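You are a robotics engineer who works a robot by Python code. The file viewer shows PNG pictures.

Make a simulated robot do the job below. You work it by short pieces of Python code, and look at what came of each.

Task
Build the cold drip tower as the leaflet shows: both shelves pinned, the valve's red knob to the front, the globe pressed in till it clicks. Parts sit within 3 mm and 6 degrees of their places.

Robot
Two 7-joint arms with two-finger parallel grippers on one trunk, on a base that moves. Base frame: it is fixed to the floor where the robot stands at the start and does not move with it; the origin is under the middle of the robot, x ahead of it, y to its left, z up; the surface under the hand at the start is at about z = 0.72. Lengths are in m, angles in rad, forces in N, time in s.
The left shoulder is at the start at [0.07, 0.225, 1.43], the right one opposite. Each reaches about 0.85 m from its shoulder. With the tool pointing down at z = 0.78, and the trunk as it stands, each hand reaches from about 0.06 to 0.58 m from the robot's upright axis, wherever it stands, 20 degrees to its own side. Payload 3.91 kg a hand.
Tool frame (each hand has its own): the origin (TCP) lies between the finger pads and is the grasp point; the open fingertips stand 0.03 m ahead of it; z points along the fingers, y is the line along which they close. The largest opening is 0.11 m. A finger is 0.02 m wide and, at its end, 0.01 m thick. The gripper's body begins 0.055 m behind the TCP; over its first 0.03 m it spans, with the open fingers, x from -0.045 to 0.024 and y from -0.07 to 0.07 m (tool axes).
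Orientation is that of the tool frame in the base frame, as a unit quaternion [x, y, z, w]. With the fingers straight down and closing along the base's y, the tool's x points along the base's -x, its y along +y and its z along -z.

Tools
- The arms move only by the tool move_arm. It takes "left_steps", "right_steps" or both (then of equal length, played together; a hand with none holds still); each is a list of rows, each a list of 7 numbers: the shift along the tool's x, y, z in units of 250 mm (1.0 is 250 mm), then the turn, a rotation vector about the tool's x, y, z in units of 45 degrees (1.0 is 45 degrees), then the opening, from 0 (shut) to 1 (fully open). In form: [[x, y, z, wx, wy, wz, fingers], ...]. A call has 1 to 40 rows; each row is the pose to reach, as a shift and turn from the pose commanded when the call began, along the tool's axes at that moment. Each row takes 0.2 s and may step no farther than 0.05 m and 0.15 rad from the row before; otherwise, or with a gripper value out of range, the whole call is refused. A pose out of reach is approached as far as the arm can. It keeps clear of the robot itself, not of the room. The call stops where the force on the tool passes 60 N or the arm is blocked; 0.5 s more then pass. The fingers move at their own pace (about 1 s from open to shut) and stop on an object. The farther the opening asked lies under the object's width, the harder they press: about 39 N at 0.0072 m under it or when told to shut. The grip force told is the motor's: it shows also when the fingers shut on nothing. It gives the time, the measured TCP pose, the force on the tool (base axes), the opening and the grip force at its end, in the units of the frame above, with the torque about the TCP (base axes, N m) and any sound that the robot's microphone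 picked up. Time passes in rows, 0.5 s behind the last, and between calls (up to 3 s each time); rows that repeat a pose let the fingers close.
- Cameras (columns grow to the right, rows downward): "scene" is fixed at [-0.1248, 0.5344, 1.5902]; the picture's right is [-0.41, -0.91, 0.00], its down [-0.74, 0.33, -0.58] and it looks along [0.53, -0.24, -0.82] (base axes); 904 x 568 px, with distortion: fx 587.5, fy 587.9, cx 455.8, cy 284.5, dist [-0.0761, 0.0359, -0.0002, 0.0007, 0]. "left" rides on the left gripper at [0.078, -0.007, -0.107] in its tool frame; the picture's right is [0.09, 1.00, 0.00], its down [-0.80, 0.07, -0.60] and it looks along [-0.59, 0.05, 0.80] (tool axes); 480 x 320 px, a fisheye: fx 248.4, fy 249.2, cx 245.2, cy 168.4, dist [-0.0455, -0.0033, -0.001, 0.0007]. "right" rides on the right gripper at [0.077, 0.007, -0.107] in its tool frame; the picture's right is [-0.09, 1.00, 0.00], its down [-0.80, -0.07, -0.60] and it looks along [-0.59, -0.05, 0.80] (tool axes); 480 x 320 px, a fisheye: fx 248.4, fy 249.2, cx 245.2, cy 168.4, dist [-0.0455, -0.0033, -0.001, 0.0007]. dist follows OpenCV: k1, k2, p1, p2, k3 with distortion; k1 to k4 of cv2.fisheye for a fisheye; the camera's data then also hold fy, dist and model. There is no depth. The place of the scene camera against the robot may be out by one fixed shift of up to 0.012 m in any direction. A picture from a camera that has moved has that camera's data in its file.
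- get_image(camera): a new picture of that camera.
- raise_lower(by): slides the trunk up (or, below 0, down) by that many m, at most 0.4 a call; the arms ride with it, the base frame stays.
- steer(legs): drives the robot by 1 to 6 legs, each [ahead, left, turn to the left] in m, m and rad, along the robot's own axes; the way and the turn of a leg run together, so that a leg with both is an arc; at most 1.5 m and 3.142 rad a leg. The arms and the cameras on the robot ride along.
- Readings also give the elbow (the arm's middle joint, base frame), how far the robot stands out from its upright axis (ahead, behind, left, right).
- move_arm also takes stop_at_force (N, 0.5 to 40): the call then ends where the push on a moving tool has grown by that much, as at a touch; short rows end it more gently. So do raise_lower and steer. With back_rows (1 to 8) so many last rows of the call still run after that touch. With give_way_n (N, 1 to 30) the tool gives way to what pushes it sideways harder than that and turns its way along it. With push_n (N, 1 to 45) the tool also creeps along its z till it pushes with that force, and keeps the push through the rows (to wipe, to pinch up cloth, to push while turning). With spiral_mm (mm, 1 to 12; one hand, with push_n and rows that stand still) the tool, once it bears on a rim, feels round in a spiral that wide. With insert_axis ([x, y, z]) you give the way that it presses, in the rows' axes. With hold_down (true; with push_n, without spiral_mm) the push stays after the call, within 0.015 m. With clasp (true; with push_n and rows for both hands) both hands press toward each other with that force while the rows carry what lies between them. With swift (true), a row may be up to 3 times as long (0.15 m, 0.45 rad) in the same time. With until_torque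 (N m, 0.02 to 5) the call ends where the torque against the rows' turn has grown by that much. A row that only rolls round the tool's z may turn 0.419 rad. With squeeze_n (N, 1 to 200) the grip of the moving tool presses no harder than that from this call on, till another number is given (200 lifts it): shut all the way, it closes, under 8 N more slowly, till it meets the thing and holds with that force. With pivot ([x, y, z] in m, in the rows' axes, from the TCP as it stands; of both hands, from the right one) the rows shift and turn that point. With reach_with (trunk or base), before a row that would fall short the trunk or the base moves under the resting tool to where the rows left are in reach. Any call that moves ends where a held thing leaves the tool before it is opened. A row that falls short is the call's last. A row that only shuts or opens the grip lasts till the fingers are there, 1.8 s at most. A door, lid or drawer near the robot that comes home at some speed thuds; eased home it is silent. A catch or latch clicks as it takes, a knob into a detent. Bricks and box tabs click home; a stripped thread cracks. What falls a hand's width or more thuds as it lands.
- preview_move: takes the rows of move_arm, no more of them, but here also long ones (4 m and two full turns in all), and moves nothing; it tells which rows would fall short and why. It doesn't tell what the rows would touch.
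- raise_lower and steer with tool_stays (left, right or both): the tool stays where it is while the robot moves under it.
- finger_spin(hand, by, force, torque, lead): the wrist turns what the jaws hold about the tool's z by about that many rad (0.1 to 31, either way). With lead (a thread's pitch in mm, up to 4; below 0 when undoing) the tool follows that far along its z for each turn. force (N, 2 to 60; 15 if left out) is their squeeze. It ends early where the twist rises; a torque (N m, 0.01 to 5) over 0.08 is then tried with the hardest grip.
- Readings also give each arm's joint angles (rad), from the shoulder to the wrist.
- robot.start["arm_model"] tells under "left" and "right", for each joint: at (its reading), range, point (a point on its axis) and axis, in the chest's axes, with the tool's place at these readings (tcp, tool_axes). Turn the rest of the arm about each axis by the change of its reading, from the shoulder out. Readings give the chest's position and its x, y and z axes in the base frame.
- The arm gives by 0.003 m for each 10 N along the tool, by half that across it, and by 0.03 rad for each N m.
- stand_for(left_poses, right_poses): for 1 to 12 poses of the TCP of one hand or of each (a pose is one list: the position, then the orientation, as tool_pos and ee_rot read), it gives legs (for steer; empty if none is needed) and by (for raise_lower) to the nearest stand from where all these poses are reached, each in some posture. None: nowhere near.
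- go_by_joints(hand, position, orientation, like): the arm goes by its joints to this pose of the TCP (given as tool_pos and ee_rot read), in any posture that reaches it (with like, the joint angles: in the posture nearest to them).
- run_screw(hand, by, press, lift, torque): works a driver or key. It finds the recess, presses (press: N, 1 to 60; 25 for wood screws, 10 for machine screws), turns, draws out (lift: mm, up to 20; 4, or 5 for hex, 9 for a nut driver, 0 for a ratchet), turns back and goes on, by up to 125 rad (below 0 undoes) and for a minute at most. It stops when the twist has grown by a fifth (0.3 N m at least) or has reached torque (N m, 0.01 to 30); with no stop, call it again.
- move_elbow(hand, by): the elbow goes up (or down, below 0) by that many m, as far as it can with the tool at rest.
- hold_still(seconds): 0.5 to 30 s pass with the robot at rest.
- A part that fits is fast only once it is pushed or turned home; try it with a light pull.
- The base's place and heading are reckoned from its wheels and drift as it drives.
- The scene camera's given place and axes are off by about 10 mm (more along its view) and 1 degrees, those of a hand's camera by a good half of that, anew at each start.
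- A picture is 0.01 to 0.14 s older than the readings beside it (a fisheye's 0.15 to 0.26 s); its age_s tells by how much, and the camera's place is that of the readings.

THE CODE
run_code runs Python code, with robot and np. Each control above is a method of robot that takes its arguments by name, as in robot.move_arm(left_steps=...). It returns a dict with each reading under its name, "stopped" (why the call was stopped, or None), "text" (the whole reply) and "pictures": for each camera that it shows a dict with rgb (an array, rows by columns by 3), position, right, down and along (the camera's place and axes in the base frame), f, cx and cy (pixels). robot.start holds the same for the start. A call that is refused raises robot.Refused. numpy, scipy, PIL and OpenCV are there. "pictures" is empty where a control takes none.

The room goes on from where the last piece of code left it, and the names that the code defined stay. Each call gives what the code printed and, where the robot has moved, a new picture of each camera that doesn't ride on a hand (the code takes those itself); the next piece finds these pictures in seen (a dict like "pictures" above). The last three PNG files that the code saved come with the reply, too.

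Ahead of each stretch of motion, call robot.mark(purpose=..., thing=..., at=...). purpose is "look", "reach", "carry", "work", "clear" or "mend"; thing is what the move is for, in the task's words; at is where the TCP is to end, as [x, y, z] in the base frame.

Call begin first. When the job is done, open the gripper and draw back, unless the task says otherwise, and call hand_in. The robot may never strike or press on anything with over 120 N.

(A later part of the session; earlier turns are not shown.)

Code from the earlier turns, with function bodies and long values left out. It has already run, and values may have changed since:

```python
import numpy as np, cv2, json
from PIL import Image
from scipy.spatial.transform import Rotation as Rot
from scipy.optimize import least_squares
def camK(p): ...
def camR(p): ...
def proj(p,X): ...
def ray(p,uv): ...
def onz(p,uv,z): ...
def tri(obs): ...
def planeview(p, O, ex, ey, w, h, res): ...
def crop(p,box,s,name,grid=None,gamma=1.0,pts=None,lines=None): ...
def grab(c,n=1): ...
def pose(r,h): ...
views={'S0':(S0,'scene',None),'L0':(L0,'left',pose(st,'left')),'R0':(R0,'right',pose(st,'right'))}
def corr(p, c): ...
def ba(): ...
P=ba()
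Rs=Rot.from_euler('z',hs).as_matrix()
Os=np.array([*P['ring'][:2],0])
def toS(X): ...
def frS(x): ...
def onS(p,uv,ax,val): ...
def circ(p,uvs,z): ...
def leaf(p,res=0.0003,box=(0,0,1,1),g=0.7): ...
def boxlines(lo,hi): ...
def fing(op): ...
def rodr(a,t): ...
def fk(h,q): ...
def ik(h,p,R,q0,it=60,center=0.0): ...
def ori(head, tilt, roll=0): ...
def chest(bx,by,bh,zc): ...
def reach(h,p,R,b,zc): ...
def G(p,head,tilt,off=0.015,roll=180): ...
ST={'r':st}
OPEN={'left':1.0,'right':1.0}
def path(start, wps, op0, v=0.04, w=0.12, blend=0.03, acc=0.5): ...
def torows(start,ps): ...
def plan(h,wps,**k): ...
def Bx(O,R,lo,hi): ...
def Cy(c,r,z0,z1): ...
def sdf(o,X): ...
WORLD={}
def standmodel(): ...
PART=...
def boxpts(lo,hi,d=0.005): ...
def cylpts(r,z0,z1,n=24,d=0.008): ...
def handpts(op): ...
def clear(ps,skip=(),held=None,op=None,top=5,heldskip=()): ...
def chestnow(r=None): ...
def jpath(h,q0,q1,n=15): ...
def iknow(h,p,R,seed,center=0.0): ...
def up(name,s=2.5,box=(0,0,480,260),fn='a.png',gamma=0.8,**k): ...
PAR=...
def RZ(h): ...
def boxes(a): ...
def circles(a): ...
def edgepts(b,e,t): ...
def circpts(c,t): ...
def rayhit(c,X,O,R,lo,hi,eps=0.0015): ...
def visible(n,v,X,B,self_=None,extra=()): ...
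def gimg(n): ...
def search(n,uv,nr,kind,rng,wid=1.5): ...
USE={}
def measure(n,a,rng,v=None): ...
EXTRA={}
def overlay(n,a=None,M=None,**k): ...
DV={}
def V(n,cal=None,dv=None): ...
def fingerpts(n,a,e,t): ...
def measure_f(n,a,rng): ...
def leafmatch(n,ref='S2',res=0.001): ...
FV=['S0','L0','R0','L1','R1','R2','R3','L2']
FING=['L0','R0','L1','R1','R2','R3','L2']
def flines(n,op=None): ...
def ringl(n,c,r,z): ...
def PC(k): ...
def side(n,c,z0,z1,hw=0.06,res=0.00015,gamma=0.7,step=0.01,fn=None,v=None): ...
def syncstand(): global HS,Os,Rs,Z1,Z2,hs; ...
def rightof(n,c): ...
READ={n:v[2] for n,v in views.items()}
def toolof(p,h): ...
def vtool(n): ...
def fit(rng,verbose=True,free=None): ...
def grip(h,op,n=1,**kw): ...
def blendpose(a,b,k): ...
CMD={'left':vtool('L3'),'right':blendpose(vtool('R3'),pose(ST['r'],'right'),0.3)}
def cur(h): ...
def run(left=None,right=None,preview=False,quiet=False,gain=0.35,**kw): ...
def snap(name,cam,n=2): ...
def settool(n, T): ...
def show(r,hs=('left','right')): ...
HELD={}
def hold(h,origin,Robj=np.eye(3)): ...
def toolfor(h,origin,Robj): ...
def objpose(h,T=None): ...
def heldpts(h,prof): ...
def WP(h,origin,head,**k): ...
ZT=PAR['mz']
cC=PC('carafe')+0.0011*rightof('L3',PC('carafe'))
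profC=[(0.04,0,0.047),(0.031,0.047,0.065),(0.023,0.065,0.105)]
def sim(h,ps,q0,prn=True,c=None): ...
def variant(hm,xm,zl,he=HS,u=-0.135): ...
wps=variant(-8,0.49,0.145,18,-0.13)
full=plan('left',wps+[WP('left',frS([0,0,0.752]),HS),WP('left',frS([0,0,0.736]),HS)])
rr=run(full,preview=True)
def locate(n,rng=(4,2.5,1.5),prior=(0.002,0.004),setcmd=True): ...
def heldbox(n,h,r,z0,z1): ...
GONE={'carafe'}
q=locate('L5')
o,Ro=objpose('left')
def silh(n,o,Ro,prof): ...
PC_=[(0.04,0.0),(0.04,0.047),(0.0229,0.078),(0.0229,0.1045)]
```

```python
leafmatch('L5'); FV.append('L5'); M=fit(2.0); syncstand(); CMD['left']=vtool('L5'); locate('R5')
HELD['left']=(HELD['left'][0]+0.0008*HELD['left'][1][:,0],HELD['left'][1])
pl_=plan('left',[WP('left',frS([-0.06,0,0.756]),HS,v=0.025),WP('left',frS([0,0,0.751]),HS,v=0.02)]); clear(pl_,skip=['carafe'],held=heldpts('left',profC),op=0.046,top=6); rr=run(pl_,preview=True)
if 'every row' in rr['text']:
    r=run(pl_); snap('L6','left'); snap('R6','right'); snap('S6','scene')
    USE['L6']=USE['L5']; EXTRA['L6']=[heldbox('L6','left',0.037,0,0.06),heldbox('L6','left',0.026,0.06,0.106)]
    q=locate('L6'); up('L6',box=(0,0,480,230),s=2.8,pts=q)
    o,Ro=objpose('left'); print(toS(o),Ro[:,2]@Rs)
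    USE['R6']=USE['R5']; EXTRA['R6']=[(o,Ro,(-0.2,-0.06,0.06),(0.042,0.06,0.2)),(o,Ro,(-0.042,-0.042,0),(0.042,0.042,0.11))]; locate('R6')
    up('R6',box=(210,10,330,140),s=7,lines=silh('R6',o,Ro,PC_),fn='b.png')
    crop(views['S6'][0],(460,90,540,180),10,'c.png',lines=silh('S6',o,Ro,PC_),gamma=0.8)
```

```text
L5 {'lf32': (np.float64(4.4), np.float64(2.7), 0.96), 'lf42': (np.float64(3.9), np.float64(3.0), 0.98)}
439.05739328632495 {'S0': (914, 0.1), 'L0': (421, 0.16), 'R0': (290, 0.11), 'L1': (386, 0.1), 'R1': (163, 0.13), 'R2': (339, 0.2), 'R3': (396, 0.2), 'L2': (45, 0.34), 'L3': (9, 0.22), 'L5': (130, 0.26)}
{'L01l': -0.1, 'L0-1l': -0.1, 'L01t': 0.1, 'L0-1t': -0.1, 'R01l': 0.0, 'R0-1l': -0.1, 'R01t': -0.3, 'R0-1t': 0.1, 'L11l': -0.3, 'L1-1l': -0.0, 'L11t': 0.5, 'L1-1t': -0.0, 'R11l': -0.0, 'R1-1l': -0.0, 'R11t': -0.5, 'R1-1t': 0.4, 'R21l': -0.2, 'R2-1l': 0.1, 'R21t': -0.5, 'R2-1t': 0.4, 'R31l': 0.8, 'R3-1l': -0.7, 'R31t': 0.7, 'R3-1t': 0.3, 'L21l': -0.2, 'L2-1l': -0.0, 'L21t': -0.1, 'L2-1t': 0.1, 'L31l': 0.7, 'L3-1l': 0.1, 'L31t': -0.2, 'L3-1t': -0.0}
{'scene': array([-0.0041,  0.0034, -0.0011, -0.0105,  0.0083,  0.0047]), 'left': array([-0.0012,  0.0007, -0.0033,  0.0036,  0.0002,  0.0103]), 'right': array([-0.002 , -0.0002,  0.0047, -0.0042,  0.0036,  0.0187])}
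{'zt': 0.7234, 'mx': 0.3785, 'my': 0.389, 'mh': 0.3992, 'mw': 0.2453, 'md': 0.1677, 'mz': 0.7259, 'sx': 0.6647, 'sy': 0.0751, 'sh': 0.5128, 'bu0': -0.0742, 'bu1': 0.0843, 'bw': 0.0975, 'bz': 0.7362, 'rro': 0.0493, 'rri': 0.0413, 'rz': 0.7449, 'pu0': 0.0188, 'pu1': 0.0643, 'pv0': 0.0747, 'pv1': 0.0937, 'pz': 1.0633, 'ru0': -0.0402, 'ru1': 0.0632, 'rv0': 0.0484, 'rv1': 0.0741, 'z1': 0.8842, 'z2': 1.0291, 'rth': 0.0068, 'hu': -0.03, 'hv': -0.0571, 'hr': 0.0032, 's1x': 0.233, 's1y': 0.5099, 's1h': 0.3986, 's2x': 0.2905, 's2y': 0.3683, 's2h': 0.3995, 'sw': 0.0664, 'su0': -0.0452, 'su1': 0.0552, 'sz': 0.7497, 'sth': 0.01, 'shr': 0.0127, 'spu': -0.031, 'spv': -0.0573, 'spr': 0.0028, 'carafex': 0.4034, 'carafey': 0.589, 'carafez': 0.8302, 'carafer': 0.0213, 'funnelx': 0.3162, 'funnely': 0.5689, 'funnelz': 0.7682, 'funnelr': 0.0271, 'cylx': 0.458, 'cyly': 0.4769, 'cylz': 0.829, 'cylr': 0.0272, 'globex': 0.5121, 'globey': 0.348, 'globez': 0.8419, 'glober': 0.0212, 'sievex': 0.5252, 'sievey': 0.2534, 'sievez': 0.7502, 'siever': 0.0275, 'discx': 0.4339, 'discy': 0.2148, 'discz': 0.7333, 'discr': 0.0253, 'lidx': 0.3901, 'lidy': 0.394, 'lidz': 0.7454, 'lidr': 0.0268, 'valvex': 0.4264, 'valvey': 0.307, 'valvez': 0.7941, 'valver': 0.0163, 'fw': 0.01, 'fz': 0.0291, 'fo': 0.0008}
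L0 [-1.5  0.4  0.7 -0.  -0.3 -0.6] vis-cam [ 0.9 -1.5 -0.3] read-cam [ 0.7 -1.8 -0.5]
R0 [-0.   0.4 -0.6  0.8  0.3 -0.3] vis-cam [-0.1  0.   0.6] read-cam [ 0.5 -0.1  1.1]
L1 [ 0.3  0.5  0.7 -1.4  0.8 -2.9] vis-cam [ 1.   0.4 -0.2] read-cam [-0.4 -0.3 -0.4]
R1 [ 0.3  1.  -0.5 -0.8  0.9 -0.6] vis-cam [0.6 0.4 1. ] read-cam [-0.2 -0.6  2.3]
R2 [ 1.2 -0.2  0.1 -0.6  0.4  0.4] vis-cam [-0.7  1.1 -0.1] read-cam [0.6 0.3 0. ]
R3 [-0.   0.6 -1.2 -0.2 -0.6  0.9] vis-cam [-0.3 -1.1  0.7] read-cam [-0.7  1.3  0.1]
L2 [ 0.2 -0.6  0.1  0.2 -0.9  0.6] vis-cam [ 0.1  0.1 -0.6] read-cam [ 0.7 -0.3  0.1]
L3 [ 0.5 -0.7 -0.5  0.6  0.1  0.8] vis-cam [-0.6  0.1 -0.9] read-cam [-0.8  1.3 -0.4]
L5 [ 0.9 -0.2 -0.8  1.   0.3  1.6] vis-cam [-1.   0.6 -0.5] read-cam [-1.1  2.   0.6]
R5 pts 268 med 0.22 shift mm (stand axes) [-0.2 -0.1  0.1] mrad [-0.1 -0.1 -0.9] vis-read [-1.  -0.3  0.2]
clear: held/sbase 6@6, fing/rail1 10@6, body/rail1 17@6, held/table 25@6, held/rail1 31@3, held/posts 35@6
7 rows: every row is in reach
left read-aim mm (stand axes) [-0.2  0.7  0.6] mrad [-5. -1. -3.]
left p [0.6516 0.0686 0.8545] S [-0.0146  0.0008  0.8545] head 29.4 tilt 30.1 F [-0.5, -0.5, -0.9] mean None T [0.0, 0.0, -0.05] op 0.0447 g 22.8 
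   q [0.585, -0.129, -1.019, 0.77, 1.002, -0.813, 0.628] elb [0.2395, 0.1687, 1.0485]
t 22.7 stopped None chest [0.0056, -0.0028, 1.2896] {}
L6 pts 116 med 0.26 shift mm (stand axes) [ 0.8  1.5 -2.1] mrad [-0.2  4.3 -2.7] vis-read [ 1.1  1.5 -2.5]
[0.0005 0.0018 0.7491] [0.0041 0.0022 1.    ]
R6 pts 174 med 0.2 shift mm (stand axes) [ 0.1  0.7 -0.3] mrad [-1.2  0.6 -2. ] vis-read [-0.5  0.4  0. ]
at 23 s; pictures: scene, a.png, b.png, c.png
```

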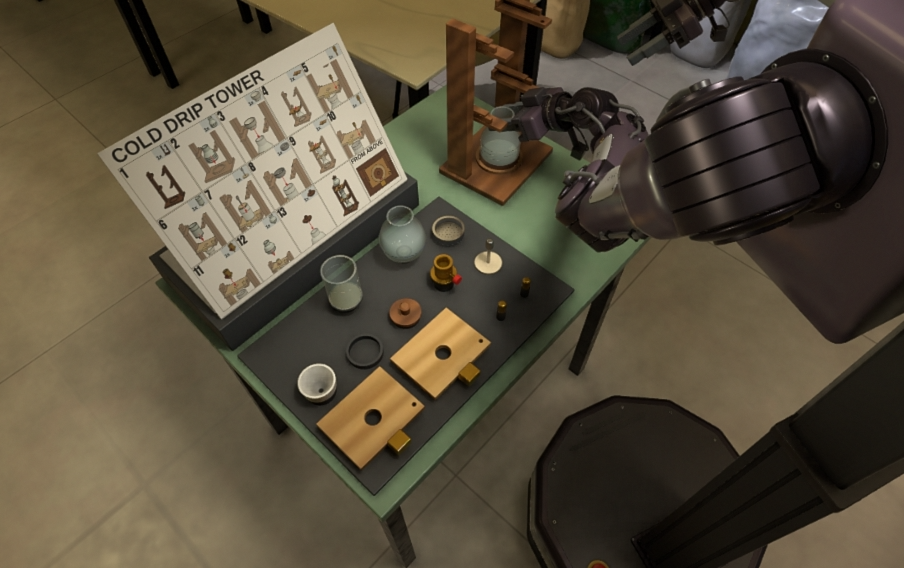

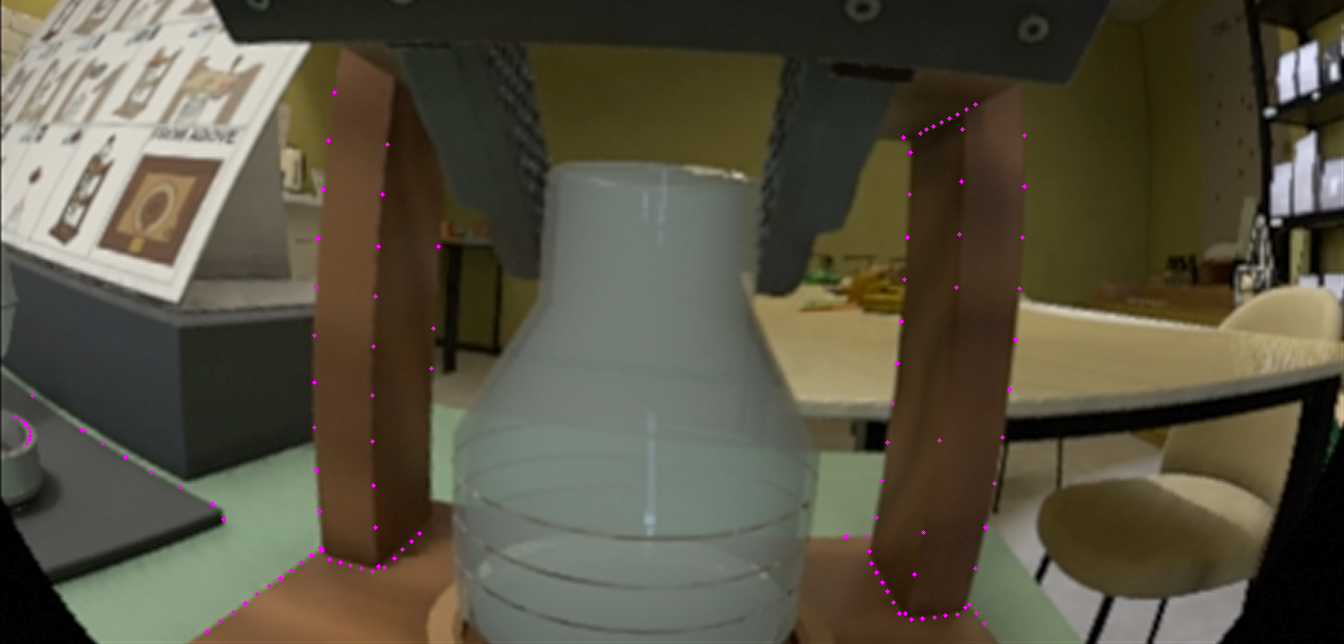

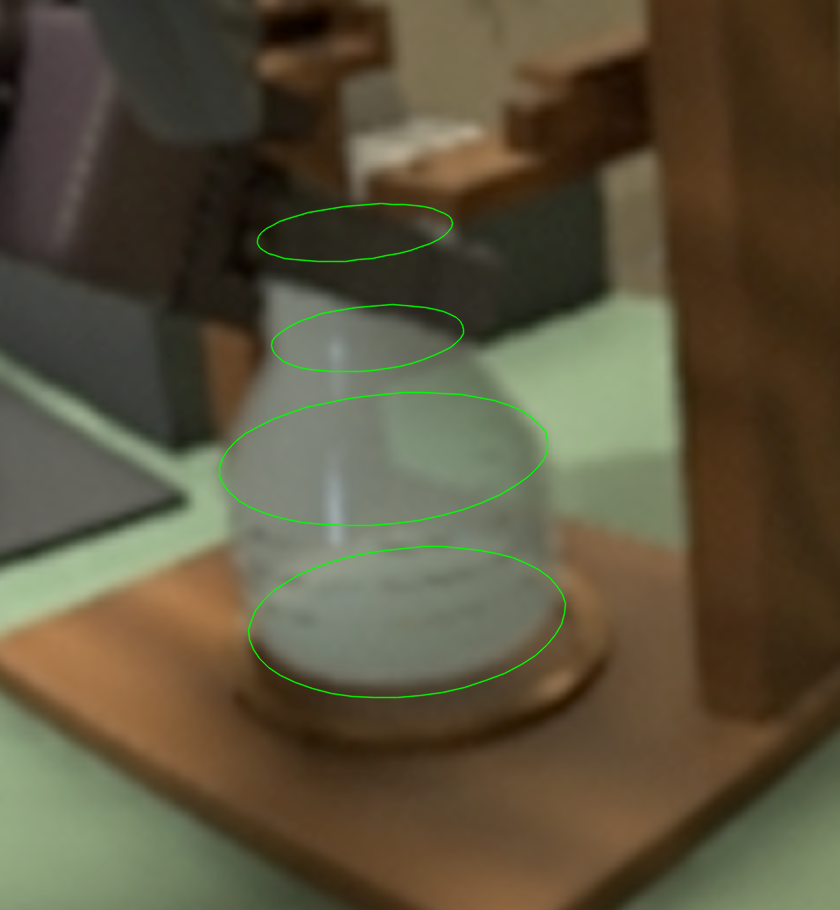

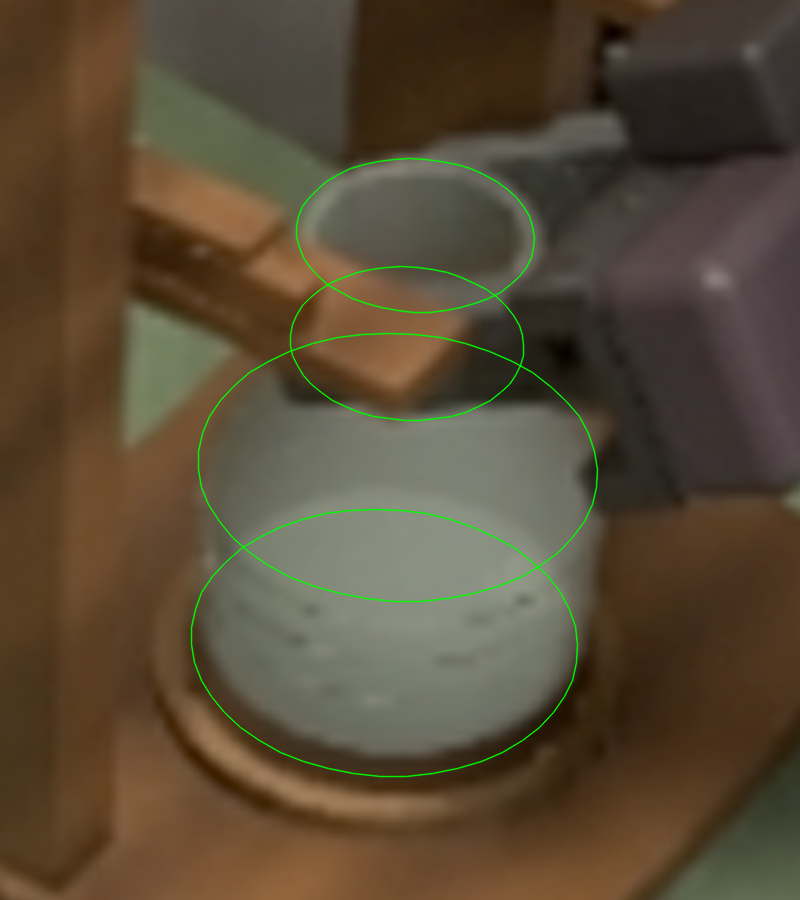

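```python
o,Ro=objpose('left'); os_=toS(o)
pl_=plan('left',[WP('left',frS([0.0003,0.0007,0.746]),HS,v=0.005,b=0),WP('left',frS([0.0003,0.0007,0.7325]),HS,v=0.003)])
r=run(pl_,stop_at_force=4)
print(toS(objpose('left')[0])); snap('L7','left'); USE['L7']=USE['L5']; EXTRA['L7']=[heldbox('L7','left',0.037,0,0.06),heldbox('L7','left',0.026,0.06,0.106)]
q=locate('L7'); up('L7',box=(0,0,480,230),s=2.8,pts=q); print(toS(objpose('left')[0]))
```

```text
left read-aim mm (stand axes) [-0.1 -0.4  4.6] mrad [-2. -1.  6.]
left p [0.6521 0.0685 0.84  ] S [-0.0142  0.0005  0.84  ] head 29.9 tilt 30.1 F [0.7, -0.9, -0.7] mean None T [0.0, -0.02, 0.0] op 0.0447 g 23.2 
   q [0.593, -0.168, -1.011, 0.675, 0.974, -0.773, 0.684] elb [0.2406, 0.1618, 1.0526]
t 24.6 stopped stopped in row 6 (left hand): the force on the tool changed by as much as was asked; the commanded pose now lies on the row's line, as far along as the tool got chest [0.0053, -0.003, 1.2896] {'stopped in row 6 (left hand)': "the force on the tool changed by as much as was asked; the commanded pose now lies on the row's line, as far along as the tool got"}
[0.0003 0.0001 0.7371]
L7 pts 106 med 0.37 shift mm (stand axes) [ 0.1 -0.7 -1.5] mrad [1.5 5.9 0.7] vis-read [ 0.3 -0.5 -1.4]
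[-0.     -0.0002  0.7356]
at 25 s; pictures: scene, a.png
```

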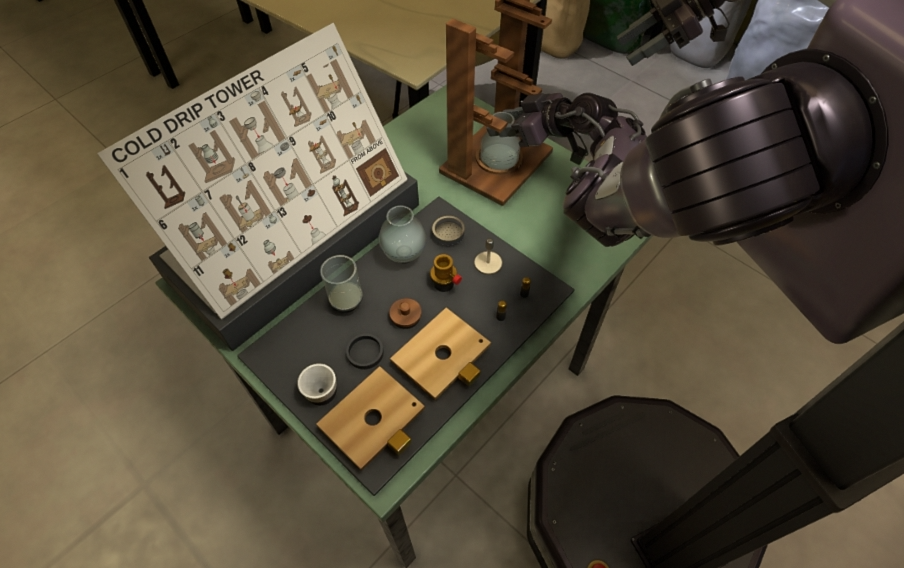

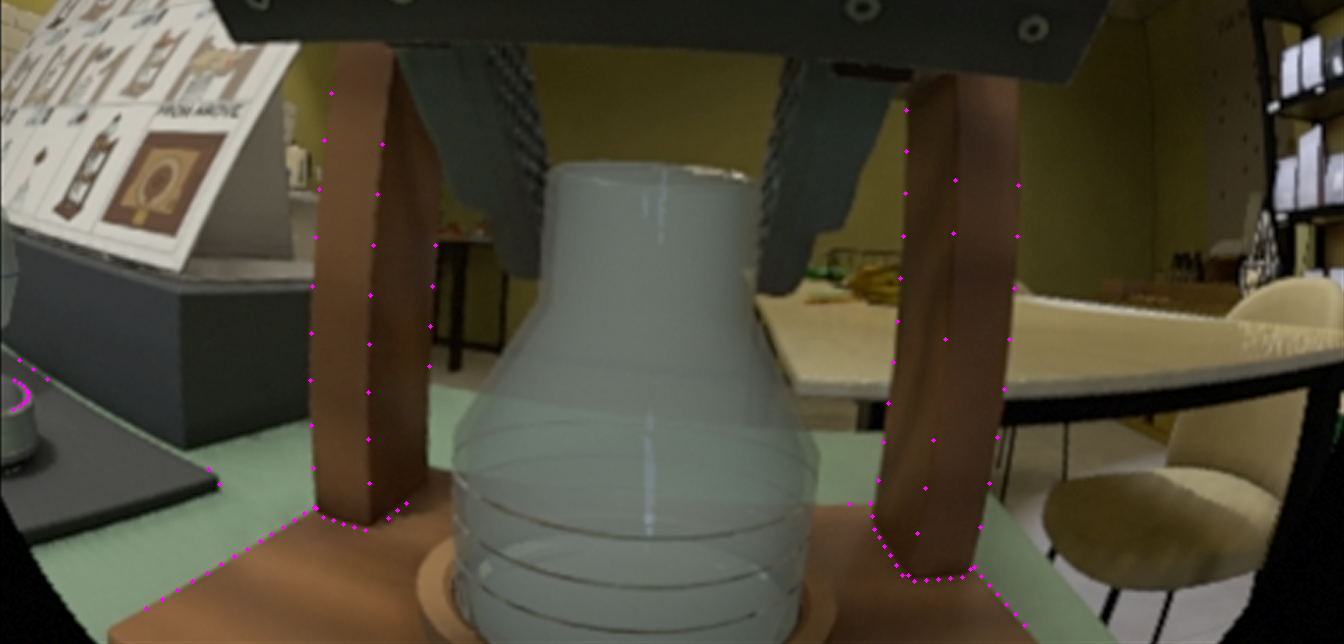

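```python
WORLD['carafe']=[Cy(Os,0.04,0.736,0.785),Cy(Os,0.031,0.785,0.80),Cy(Os,0.023,0.8,0.8407)]
for k,v in PART.items():
    if k!='carafe': WORLD[k]=[Cy(P[k],*a) for a in v]
p0,R0_=cur('left'); cF=PC('funnel')
gF=G([cF[0],cF[1],0.759],35,45,off=0.016)
def TP(p,head,tilt,**k): return dict(p=np.array(p,float),R=ori(head,tilt,180),**k)
OPEN['left']=0.55
wps=[dict(p=p0+Rs@[-0.06,0,0.012],R=R0_,v=0.025),TP(frS([-0.14,0.01,0.89]),16,32,op=0.6),TP([0.46,0.2,0.925],-5,38,b=0.1),TP([0.32,0.46,0.9],20,45,b=0.08,op=0.72),dict(p=gF[0]-0.085*gF[1][:,2],R=gF[1])]
pl_=plan('left',wps); o=sim('left',pl_,ST['r']['left_joint angles']); clear(pl_,top=7); rr=run(pl_,preview=True); OPEN['left']=0
```

```text
1 [ 0.58 -0.16 -1.02  0.71  1.   -0.79  0.66] 0.0 [0.239 0.154 1.05 ]
5 [ 0.39  0.06 -1.21  1.35  1.26 -0.91  0.28] 0.0001 [0.192 0.22  1.016]
9 [ 0.07  0.76 -0.92  2.06  0.59 -0.92  0.6 ] 0.0002 [0.099 0.416 1.065]
13 [-0.36  1.38 -0.59  2.25  0.36 -0.76  1.22] 0.0 [0.062 0.511 1.221]
17 [-0.56  1.87 -0.79  2.19  0.65 -0.66  1.72] 0.0 [0.123 0.509 1.348]
21 [-0.62  1.7  -0.91  1.94  0.73 -0.65  1.89] 0.0 [0.095 0.518 1.304]
22 [-0.62  1.68 -0.91  1.91  0.72 -0.65  1.91] 0.0 [0.091 0.519 1.299]
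clear: fing/carafe 7@0, fing/rail1 14@0, body/rail1 23@0, fing/posts 36@0, fing/funnel 53@21, fing/sh1 54@21, body/carafe 60@0
22 rows: every row is in reach
at 25 s; pictures: scene
```

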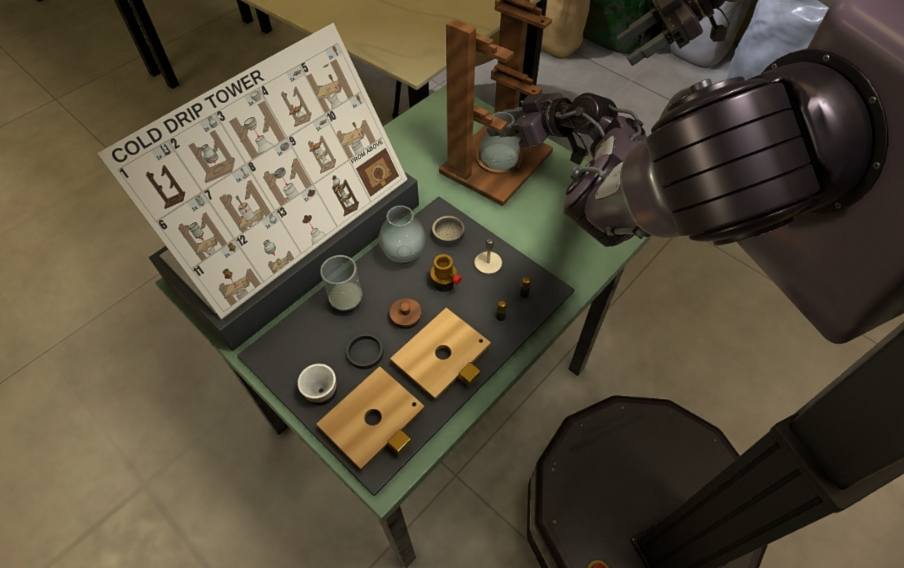

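```python
def mark(purpose,thing,p): robot.mark(purpose=purpose,thing=thing,at=[round(float(x),4) for x in p])
def release(h,op,wps,thing,chk=None,**k):
    p,R=cur(h); OPEN[h]=op; pl=[(p,R,op)]+plan(h,wps,**k)
    mark('clear',thing,pl[-1][0]); return run(**{h:pl})
r=release('left',0.55,wps[:2],'carafe')
snap('L8','left')
pl_=plan('left',wps[2:]); rr=run(pl_,preview=True)
if 'every row' in rr['text']:
    mark('reach','funnel',gF[0]); r=run(pl_); snap('L9','left'); up('L8',box=(0,0,480,230),s=2.5); up('L9',box=(0,0,480,230),s=2.5,fn='b.png')
    side('L9',cF,0.71,0.8,0.05,fn='c.png')
```

```text
left read-aim mm (stand axes) [-0.4  1.8  0.3] mrad [-1. -6.  4.]
left p [0.5366 0.0165 0.8903] S [-0.1404  0.0118  0.8903] head 16.2 tilt 31.6 F [0.3, 0.5, 0.0] mean None T [0.0, -0.04, -0.01] op 0.0689 g 0.0 
   q [0.387, 0.059, -1.237, 1.386, 1.314, -0.911, 0.229] elb [0.1869, 0.2258, 1.0164]
t 27.1 stopped None chest [0.0057, -0.0022, 1.2893] {}
18 rows: every row is in reach
left read-aim mm (stand axes) [ 3.  -0.6 -3. ] mrad [-3. -8. -3.]
left p [0.2606 0.5289 0.8274] S [-0.1294  0.5937  0.8274] head 34.6 tilt 44.6 F [0.2, 0.6, -0.2] mean None T [0.01, -0.01, 0.0] op 0.0789 g 0.0 
   q [-0.48, 1.653, -1.038, 1.916, 0.742, -0.658, 1.861] elb [0.0838, 0.5268, 1.2949]
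t 32.0 stopped None chest [0.0037, 0.0006, 1.2907] {}
at 32 s; pictures: scene, a.png, b.png, c.png
```

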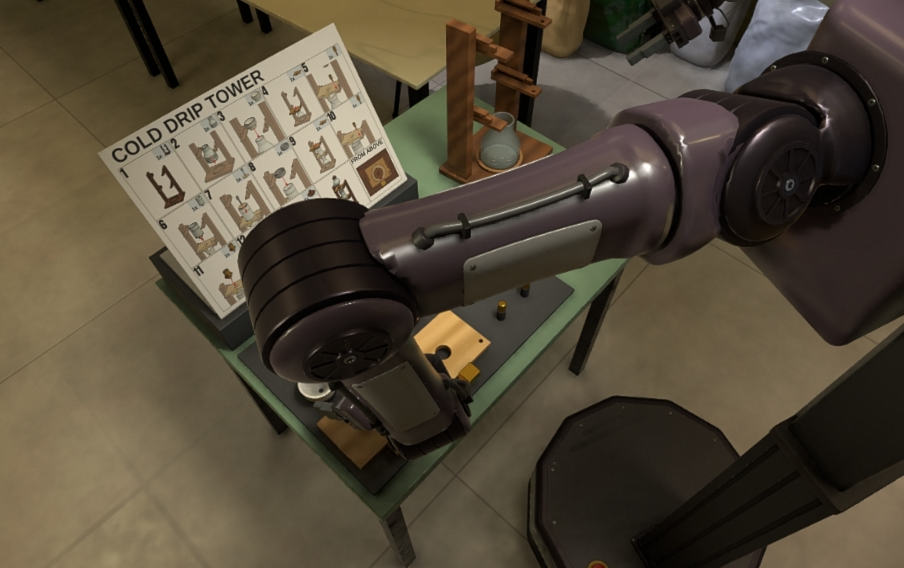

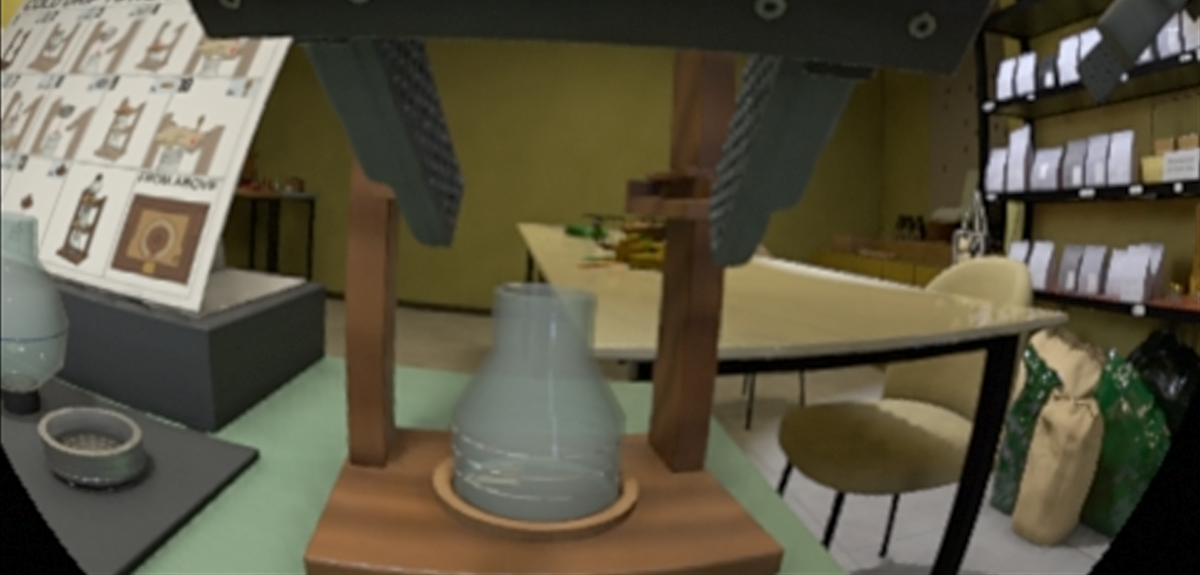

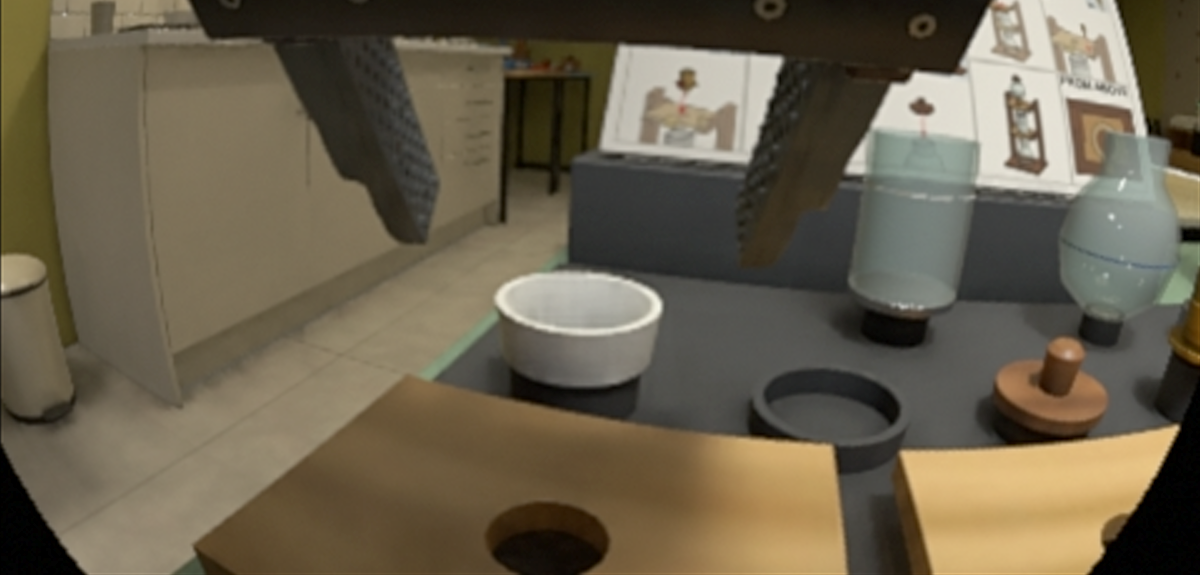

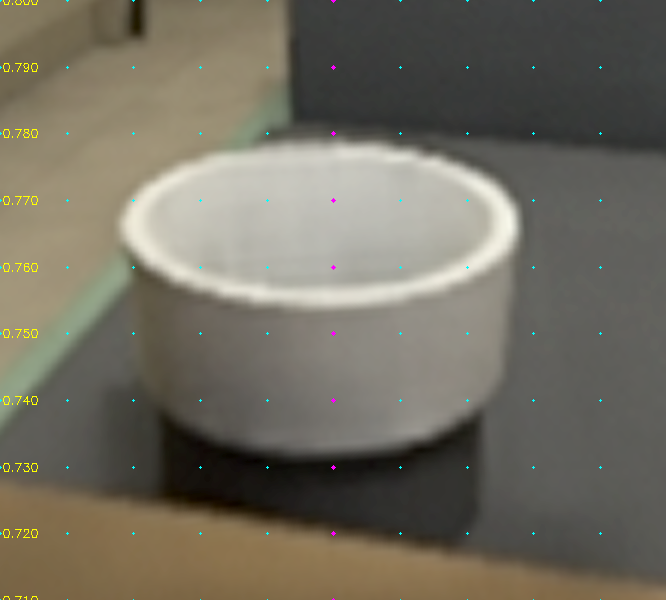

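```python
CARBOX=[(Os,Rs,(-0.037,-0.037,0.736),(0.037,0.037,0.80)),(Os,Rs,(-0.024,-0.024,0.8),(0.024,0.024,0.842))]
USE['L8']=GONE|{'cyl','globe','funnel','lid','valve'}; EXTRA['L8']=CARBOX; locate('L8',setcmd=False)
USE['L9']=GONE|{'cyl','globe','valve','sieve','base','postL','postR','rail1L','rail1R','rail2L','rail2R','ring','hole1','hole2','lid'}; q=locate('L9',rng=(5,3,2))
leafmatch('L8'); leafmatch('L9')
FV+=['L8','L9']; FING+=['L9']; M=fit(2.0); syncstand(); CMD['left']=vtool('L9')
up('L9',box=(0,0,480,230),s=2.8,pts=overlay('L9')); up('L8',box=(0,0,480,230),s=2.8,pts=overlay('L8'),fn='b.png')
Image.fromarray(np.hstack([side('L9',PC('funnel'),0.71,0.8,0.04),side('L9',PC('lid'),0.71,0.8,0.035),side('L8',PC('sieve'),0.71,0.8,0.035)])).save('c.png')
```

```text
L8 pts 189 med 0.2 shift mm (stand axes) [ 0.8  0.8 -0.1] mrad [-0.  -0.3 -0. ] vis-read [ 1. -0. -0.]
L9 pts 193 med 0.31 shift mm (stand axes) [ 1.2 -1.5 -1. ] mrad [ 3.8 -5.9 -4.6] vis-read [-0.2 -1.3  0.6]
L8 {'lf32': (np.float64(3.4), np.float64(1.9), 0.97), 'lf42': (np.float64(3.2), np.float64(2.3), 0.99)}
L9 {'lf42': (np.float64(-1.0), np.float64(4.3), 0.91)}
533.6365468927776 {'S0': (914, 0.12), 'L0': (418, 0.16), 'R0': (290, 0.11), 'L1': (387, 0.1), 'R1': (162, 0.12), 'R2': (340, 0.2), 'R3': (396, 0.21), 'L2': (45, 0.28), 'L3': (9, 0.14), 'L5': (128, 0.22), 'L8': (202, 0.18), 'L9': (192, 0.14)}
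{'L01l': -0.0, 'L0-1l': -0.1, 'L01t': 0.1, 'L0-1t': -0.2, 'R01l': 0.0, 'R0-1l': -0.1, 'R01t': -0.4, 'R0-1t': 0.1, 'L11l': -0.2, 'L1-1l': 0.0, 'L11t': 0.5, 'L1-1t': -0.1, 'R11l': -0.0, 'R1-1l': -0.1, 'R11t': -0.5, 'R1-1t': 0.3, 'R21l': -0.1, 'R2-1l': 0.1, 'R21t': -0.5, 'R2-1t': 0.4, 'R31l': 0.8, 'R3-1l': -0.8, 'R31t': 0.7, 'R3-1t': 0.2, 'L21l': -0.1, 'L2-1l': -0.1, 'L21t': 0.0, 'L2-1t': 0.0, 'L31l': 0.8, 'L3-1l': -0.0, 'L31t': -0.1, 'L3-1t': -0.2, 'L91l': -0.2, 'L9-1l': 0.3, 'L91t': -0.3, 'L9-1t': 0.3}
{'scene': array([-0.0045,  0.0036, -0.0012, -0.0104,  0.0086,  0.0051]), 'left': array([-0.001 ,  0.0006, -0.0035,  0.0033, -0.0009,  0.0114]), 'right': array([-0.0019, -0.0002,  0.0044, -0.0044,  0.003 ,  0.0191])}
{'zt': 0.7234, 'mx': 0.3785, 'my': 0.3892, 'mh': 0.3986, 'mw': 0.2452, 'md': 0.1676, 'mz': 0.7263, 'sx': 0.6646, 'sy': 0.0751, 'sh': 0.5116, 'bu0': -0.0743, 'bu1': 0.0842, 'bw': 0.0975, 'bz': 0.7364, 'rro': 0.0494, 'rri': 0.0414, 'rz': 0.7449, 'pu0': 0.0189, 'pu1': 0.0643, 'pv0': 0.0748, 'pv1': 0.0937, 'pz': 1.0633, 'ru0': -0.0402, 'ru1': 0.0632, 'rv0': 0.0485, 'rv1': 0.0741, 'z1': 0.8844, 'z2': 1.0291, 'rth': 0.007, 'hu': -0.0299, 'hv': -0.057, 'hr': 0.0033, 's1x': 0.2331, 's1y': 0.5101, 's1h': 0.3992, 's2x': 0.2906, 's2y': 0.3684, 's2h': 0.3991, 'sw': 0.0662, 'su0': -0.0453, 'su1': 0.0552, 'sz': 0.7496, 'sth': 0.01, 'shr': 0.0132, 'spu': -0.0311, 'spv': -0.0572, 'spr': 0.0028, 'carafex': 0.4035, 'carafey': 0.5892, 'carafez': 0.8302, 'carafer': 0.0213, 'funnelx': 0.3163, 'funnely': 0.5693, 'funnelz': 0.7677, 'funnelr': 0.0271, 'cylx': 0.4581, 'cyly': 0.4771, 'cylz': 0.829, 'cylr': 0.0272, 'globex': 0.512, 'globey': 0.3481, 'globez': 0.842, 'glober': 0.0212, 'sievex': 0.525, 'sievey': 0.2535, 'sievez': 0.7505, 'siever': 0.0275, 'discx': 0.4338, 'discy': 0.215, 'discz':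 0.7335, 'discr': 0.0253, 'lidx': 0.39, 'lidy': 0.3941, 'lidz': 0.7455, 'lidr': 0.0268, 'valvex': 0.4263, 'valvey': 0.3072, 'valvez': 0.7942, 'valver': 0.0163, 'fw': 0.0099, 'fz': 0.0292, 'fo': 0.0008}
L0 [-1.4  0.5  0.8  0.1  0.2 -1.3] vis-cam [ 1.  -1.3 -0.4] read-cam [ 0.7 -1.8 -0.5]
R0 [ 0.1  0.3 -0.7  0.9  0.4 -0.3] vis-cam [-0.3  0.2  0.7] read-cam [ 0.5 -0.1  1.1]
L1 [ 0.3  0.6  0.9 -1.4  1.3 -3.4] vis-cam [ 1.1  0.6 -0.2] read-cam [-0.4 -0.3 -0.4]
R1 [ 0.4  0.9 -0.6 -0.6  1.  -0.4] vis-cam [0.5 0.5 1. ] read-cam [-0.2 -0.6  2.3]
R2 [ 1.3 -0.2  0.1 -0.8  0.4  0.4] vis-cam [-0.8  1.2  0. ] read-cam [0.6 0.3 0. ]
R3 [ 0.2  0.7 -1.1 -0.2 -0.6  0.7] vis-cam [-0.4 -0.9  0.8] read-cam [-0.7  1.3  0.1]
L2 [ 0.1 -0.9  0.2  0.2 -0.4  0.8] vis-cam [ 0.3  0.2 -0.9] read-cam [ 0.7 -0.3  0.1]
L3 [ 0.3 -0.3 -0.3  0.3  0.   0.5] vis-cam [-0.4  0.1 -0.4] read-cam [-0.8  1.3 -0.4]
L5 [ 0.9  0.1 -0.8  1.1  0.7  0.8] vis-cam [-1.1  0.6 -0.3] read-cam [-1.1  2.   0.6]
L8 [-0.6 -1.2  0.5  0.7  0.4 -1.7] vis-cam [ 0.8 -0.5 -1.2] read-cam [ 0.5 -1.  -1.4]
L9 [ 0.3  0.6 -1.1 -0.6 -2.5  4.2] vis-cam [-0.7 -0.6  0.8] read-cam [-1.6  0.2  0.3]
at 32 s; pictures: a.png, b.png, c.png
```

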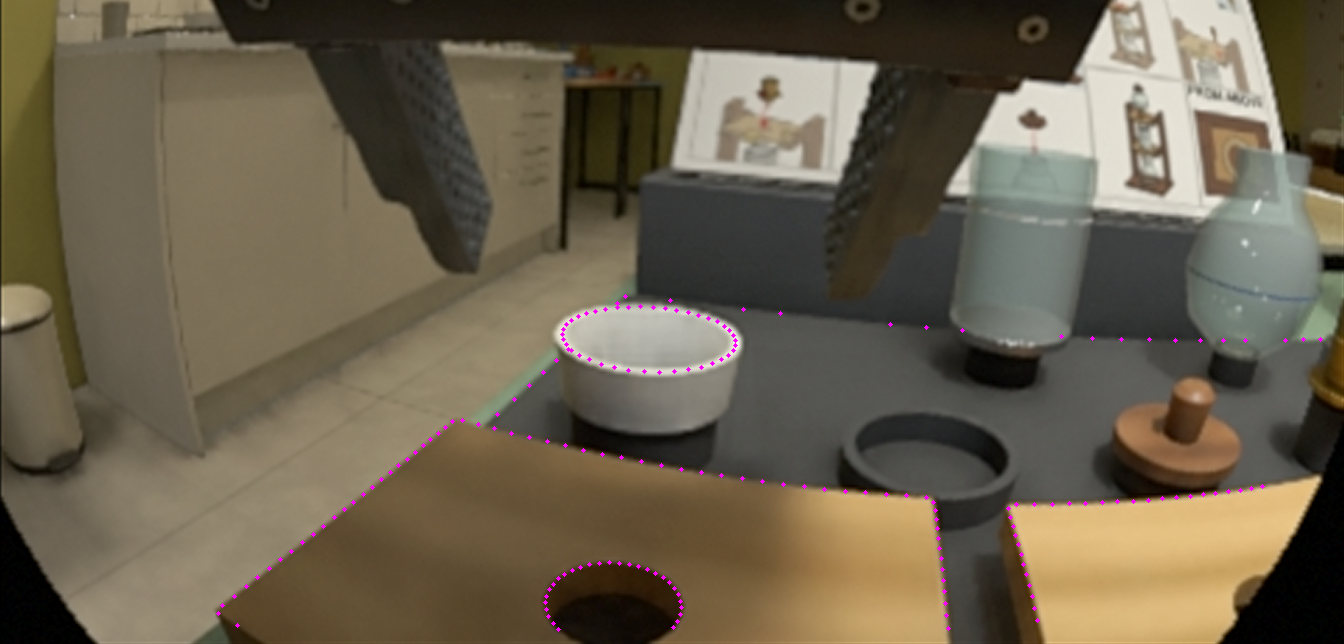

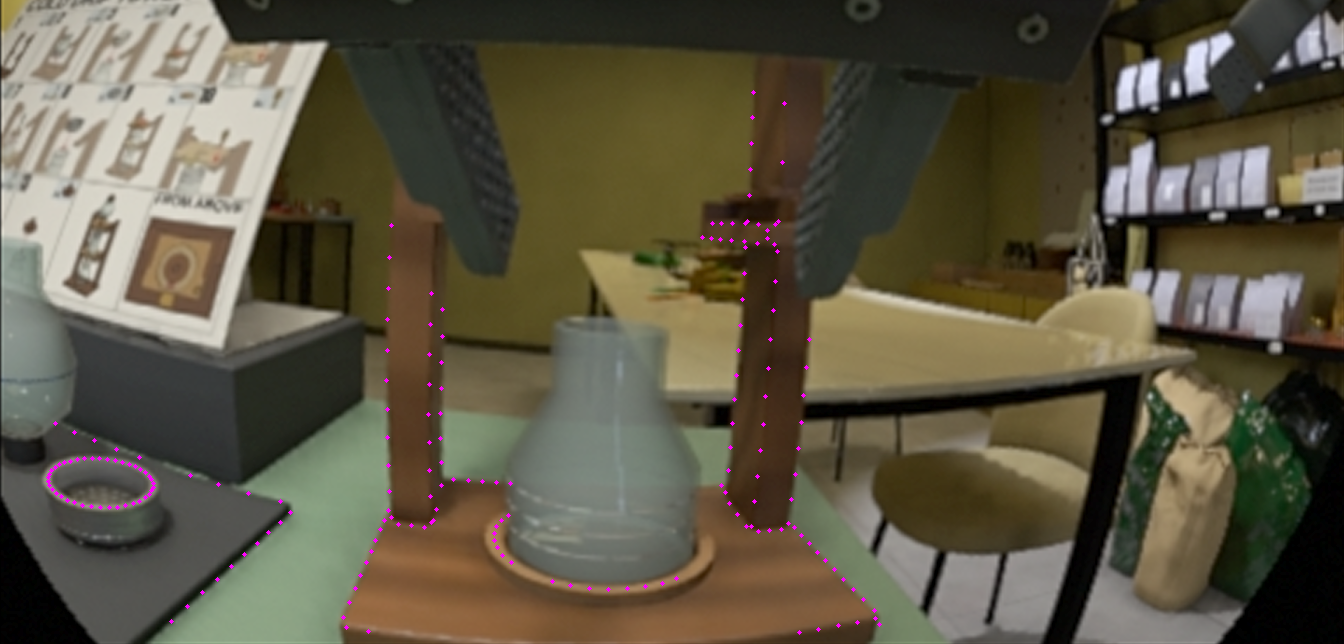

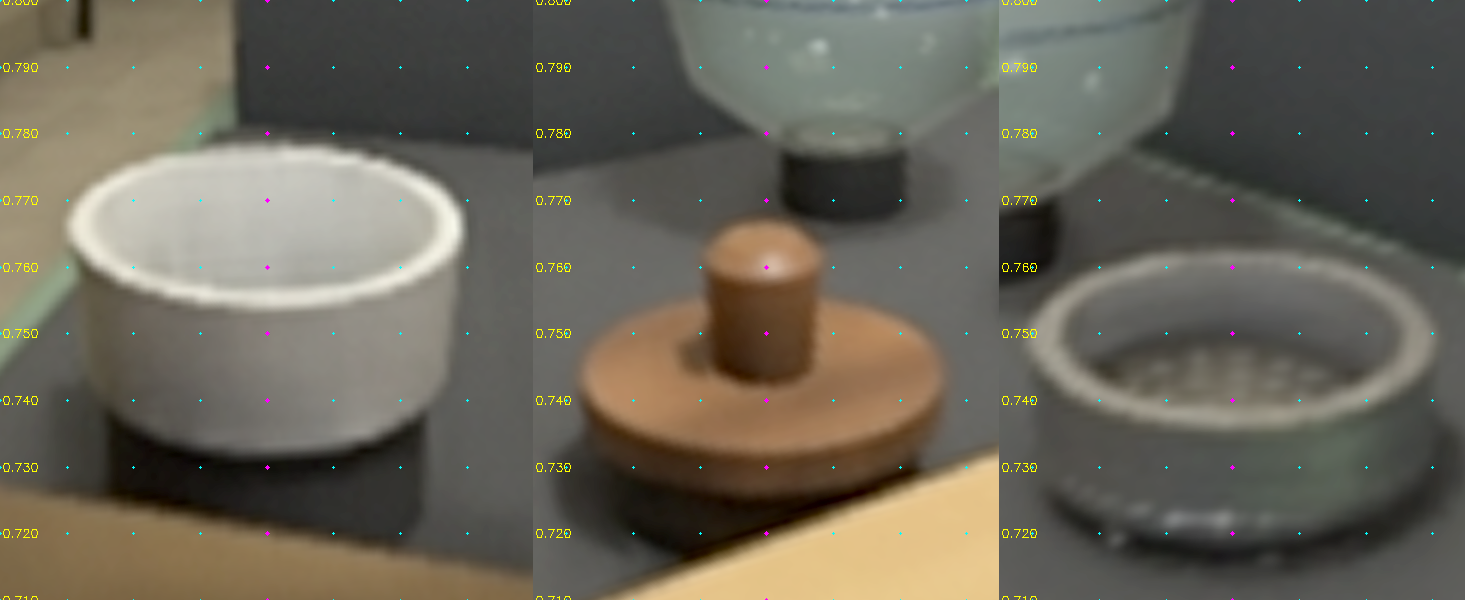

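```python
ZT=PAR['mz']; cF=PC('funnel'); gF=G([cF[0],cF[1],0.759],35,45,off=0.016)
pl_=plan('left',[dict(p=gF[0]-0.025*gF[1][:,2],R=gF[1],op=0.68,v=0.03),dict(p=gF[0],v=0.012)]); clear(pl_,skip=['funnel'])
mark('reach','funnel',gF[0]); r=run(pl_); snap('L10','left'); USE['L10']=USE['L9']|{'shole1','spin1'}; q=locate('L10')
print('funnel in tool',(np.array([cF[0],cF[1],0.759])-cur('left')[0])@cur('left')[1])
up('L10',box=(0,0,480,230),s=2.8,pts=q); side('L10',cF,0.72,0.8,0.06,fn='b.png')
```

```text
clear: body/sh1 11@5, fing/table 17@5, fing/oring 23@5, fing/sh1 24@5, body/table 41@5
left read-aim mm (stand axes) [-1.   2.1  1.2] mrad [-2.  5. -3.]
left p [0.3052 0.5641 0.7715] S [-0.0739  0.6024  0.7715] head 34.7 tilt 45.3 F [0.1, -0.5, 0.2] mean None T [0.0, 0.02, 0.0] op 0.0752 g 0.1 
   q [-0.363, 1.443, -0.93, 1.628, 0.476, -0.524, 1.876] elb [0.0632, 0.5217, 1.2337]
t 34.1 stopped None chest [0.0038, 0.0008, 1.2907] {}
L10 pts 101 med 0.36 shift mm (stand axes) [ 0.5 -1.1  0.4] mrad [ 1.3 -1.9  3.6] vis-read [ 1.2 -2.3 -0.2]
funnel in tool [0.0008 0.0002 0.0166]
at 34 s; pictures: scene, a.png, b.png
```

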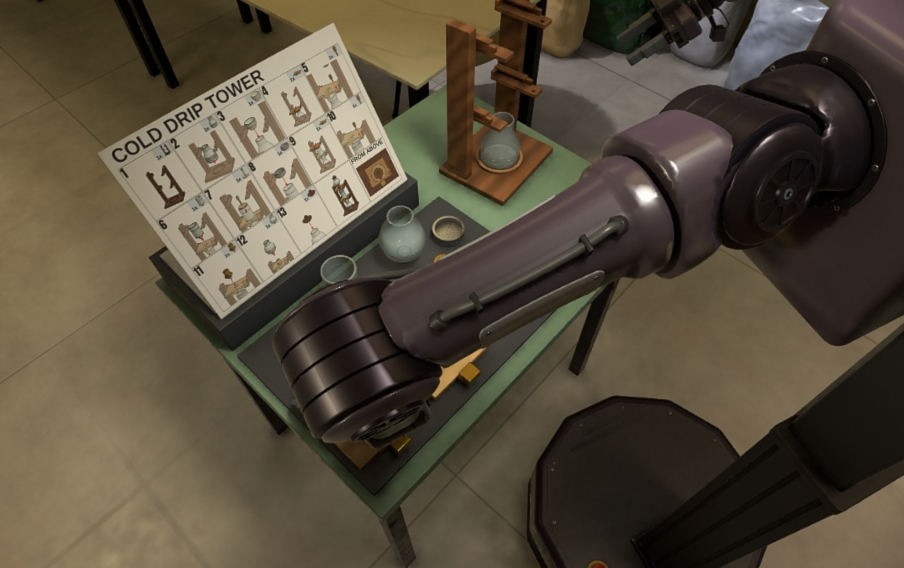

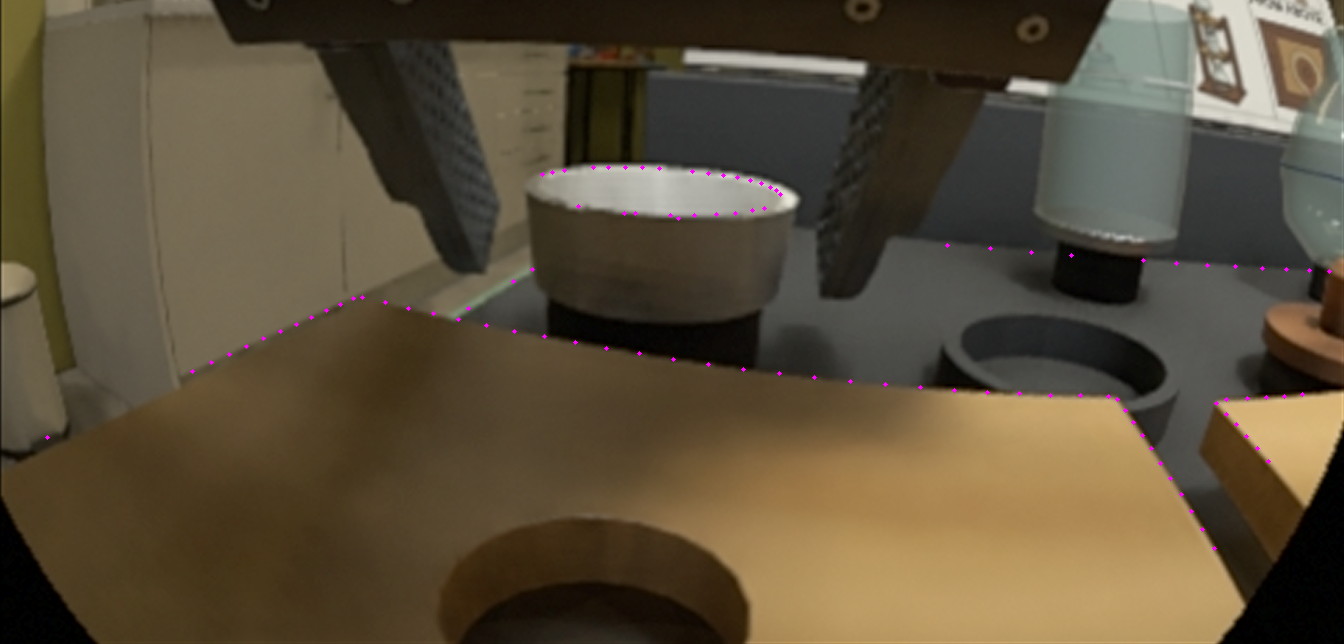

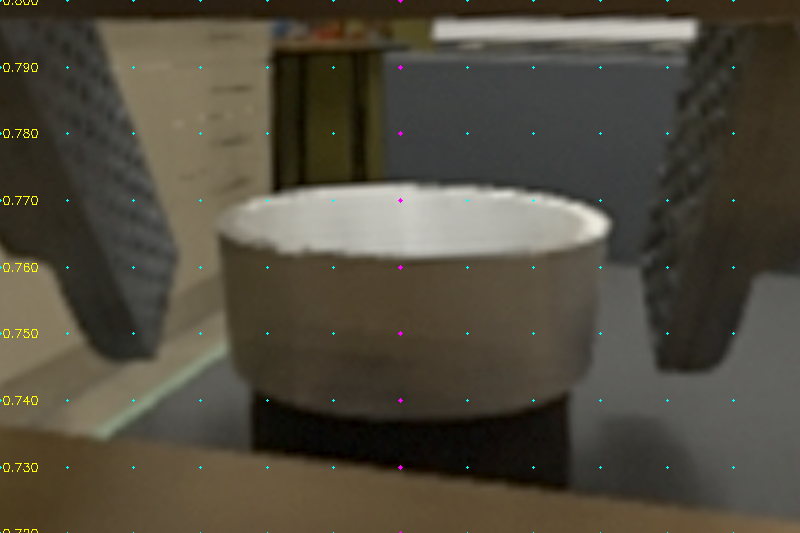

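```python
p,R=cur('left'); cFv=cF+0.0019*rightof('L10',cF)
print((np.array([cFv[0],cFv[1],0.759])-p)@R)
pn=p+R[:,1]*(-0.0013)
r=run([(pn,R,0.6),(pn,R,0.0)],squeeze_n=18,gain=0)
snap('L11','left'); settool('L11',CMD['left']); side('L11',cFv,0.72,0.8,0.06,fn='b.png')
```

```text
[ 0.0007 -0.0017  0.0167]
left read-aim mm (stand axes) [-1.7  1.7  1.4] mrad [-4.  3. -6.]
left p [0.3057 0.5623 0.7727] S [-0.0744  0.6006  0.7727] head 34.5 tilt 45.2 F [0.6, -0.2, 0.7] mean None T [0.02, 0.01, -0.01] op 0.0556 g 15.0 
   q [-0.363, 1.442, -0.929, 1.632, 0.483, -0.529, 1.871] elb [0.0609, 0.5175, 1.2373]
t 35.9 stopped None chest [0.0038, 0.0008, 1.2907] {}
at 36 s; pictures: scene, b.png
```

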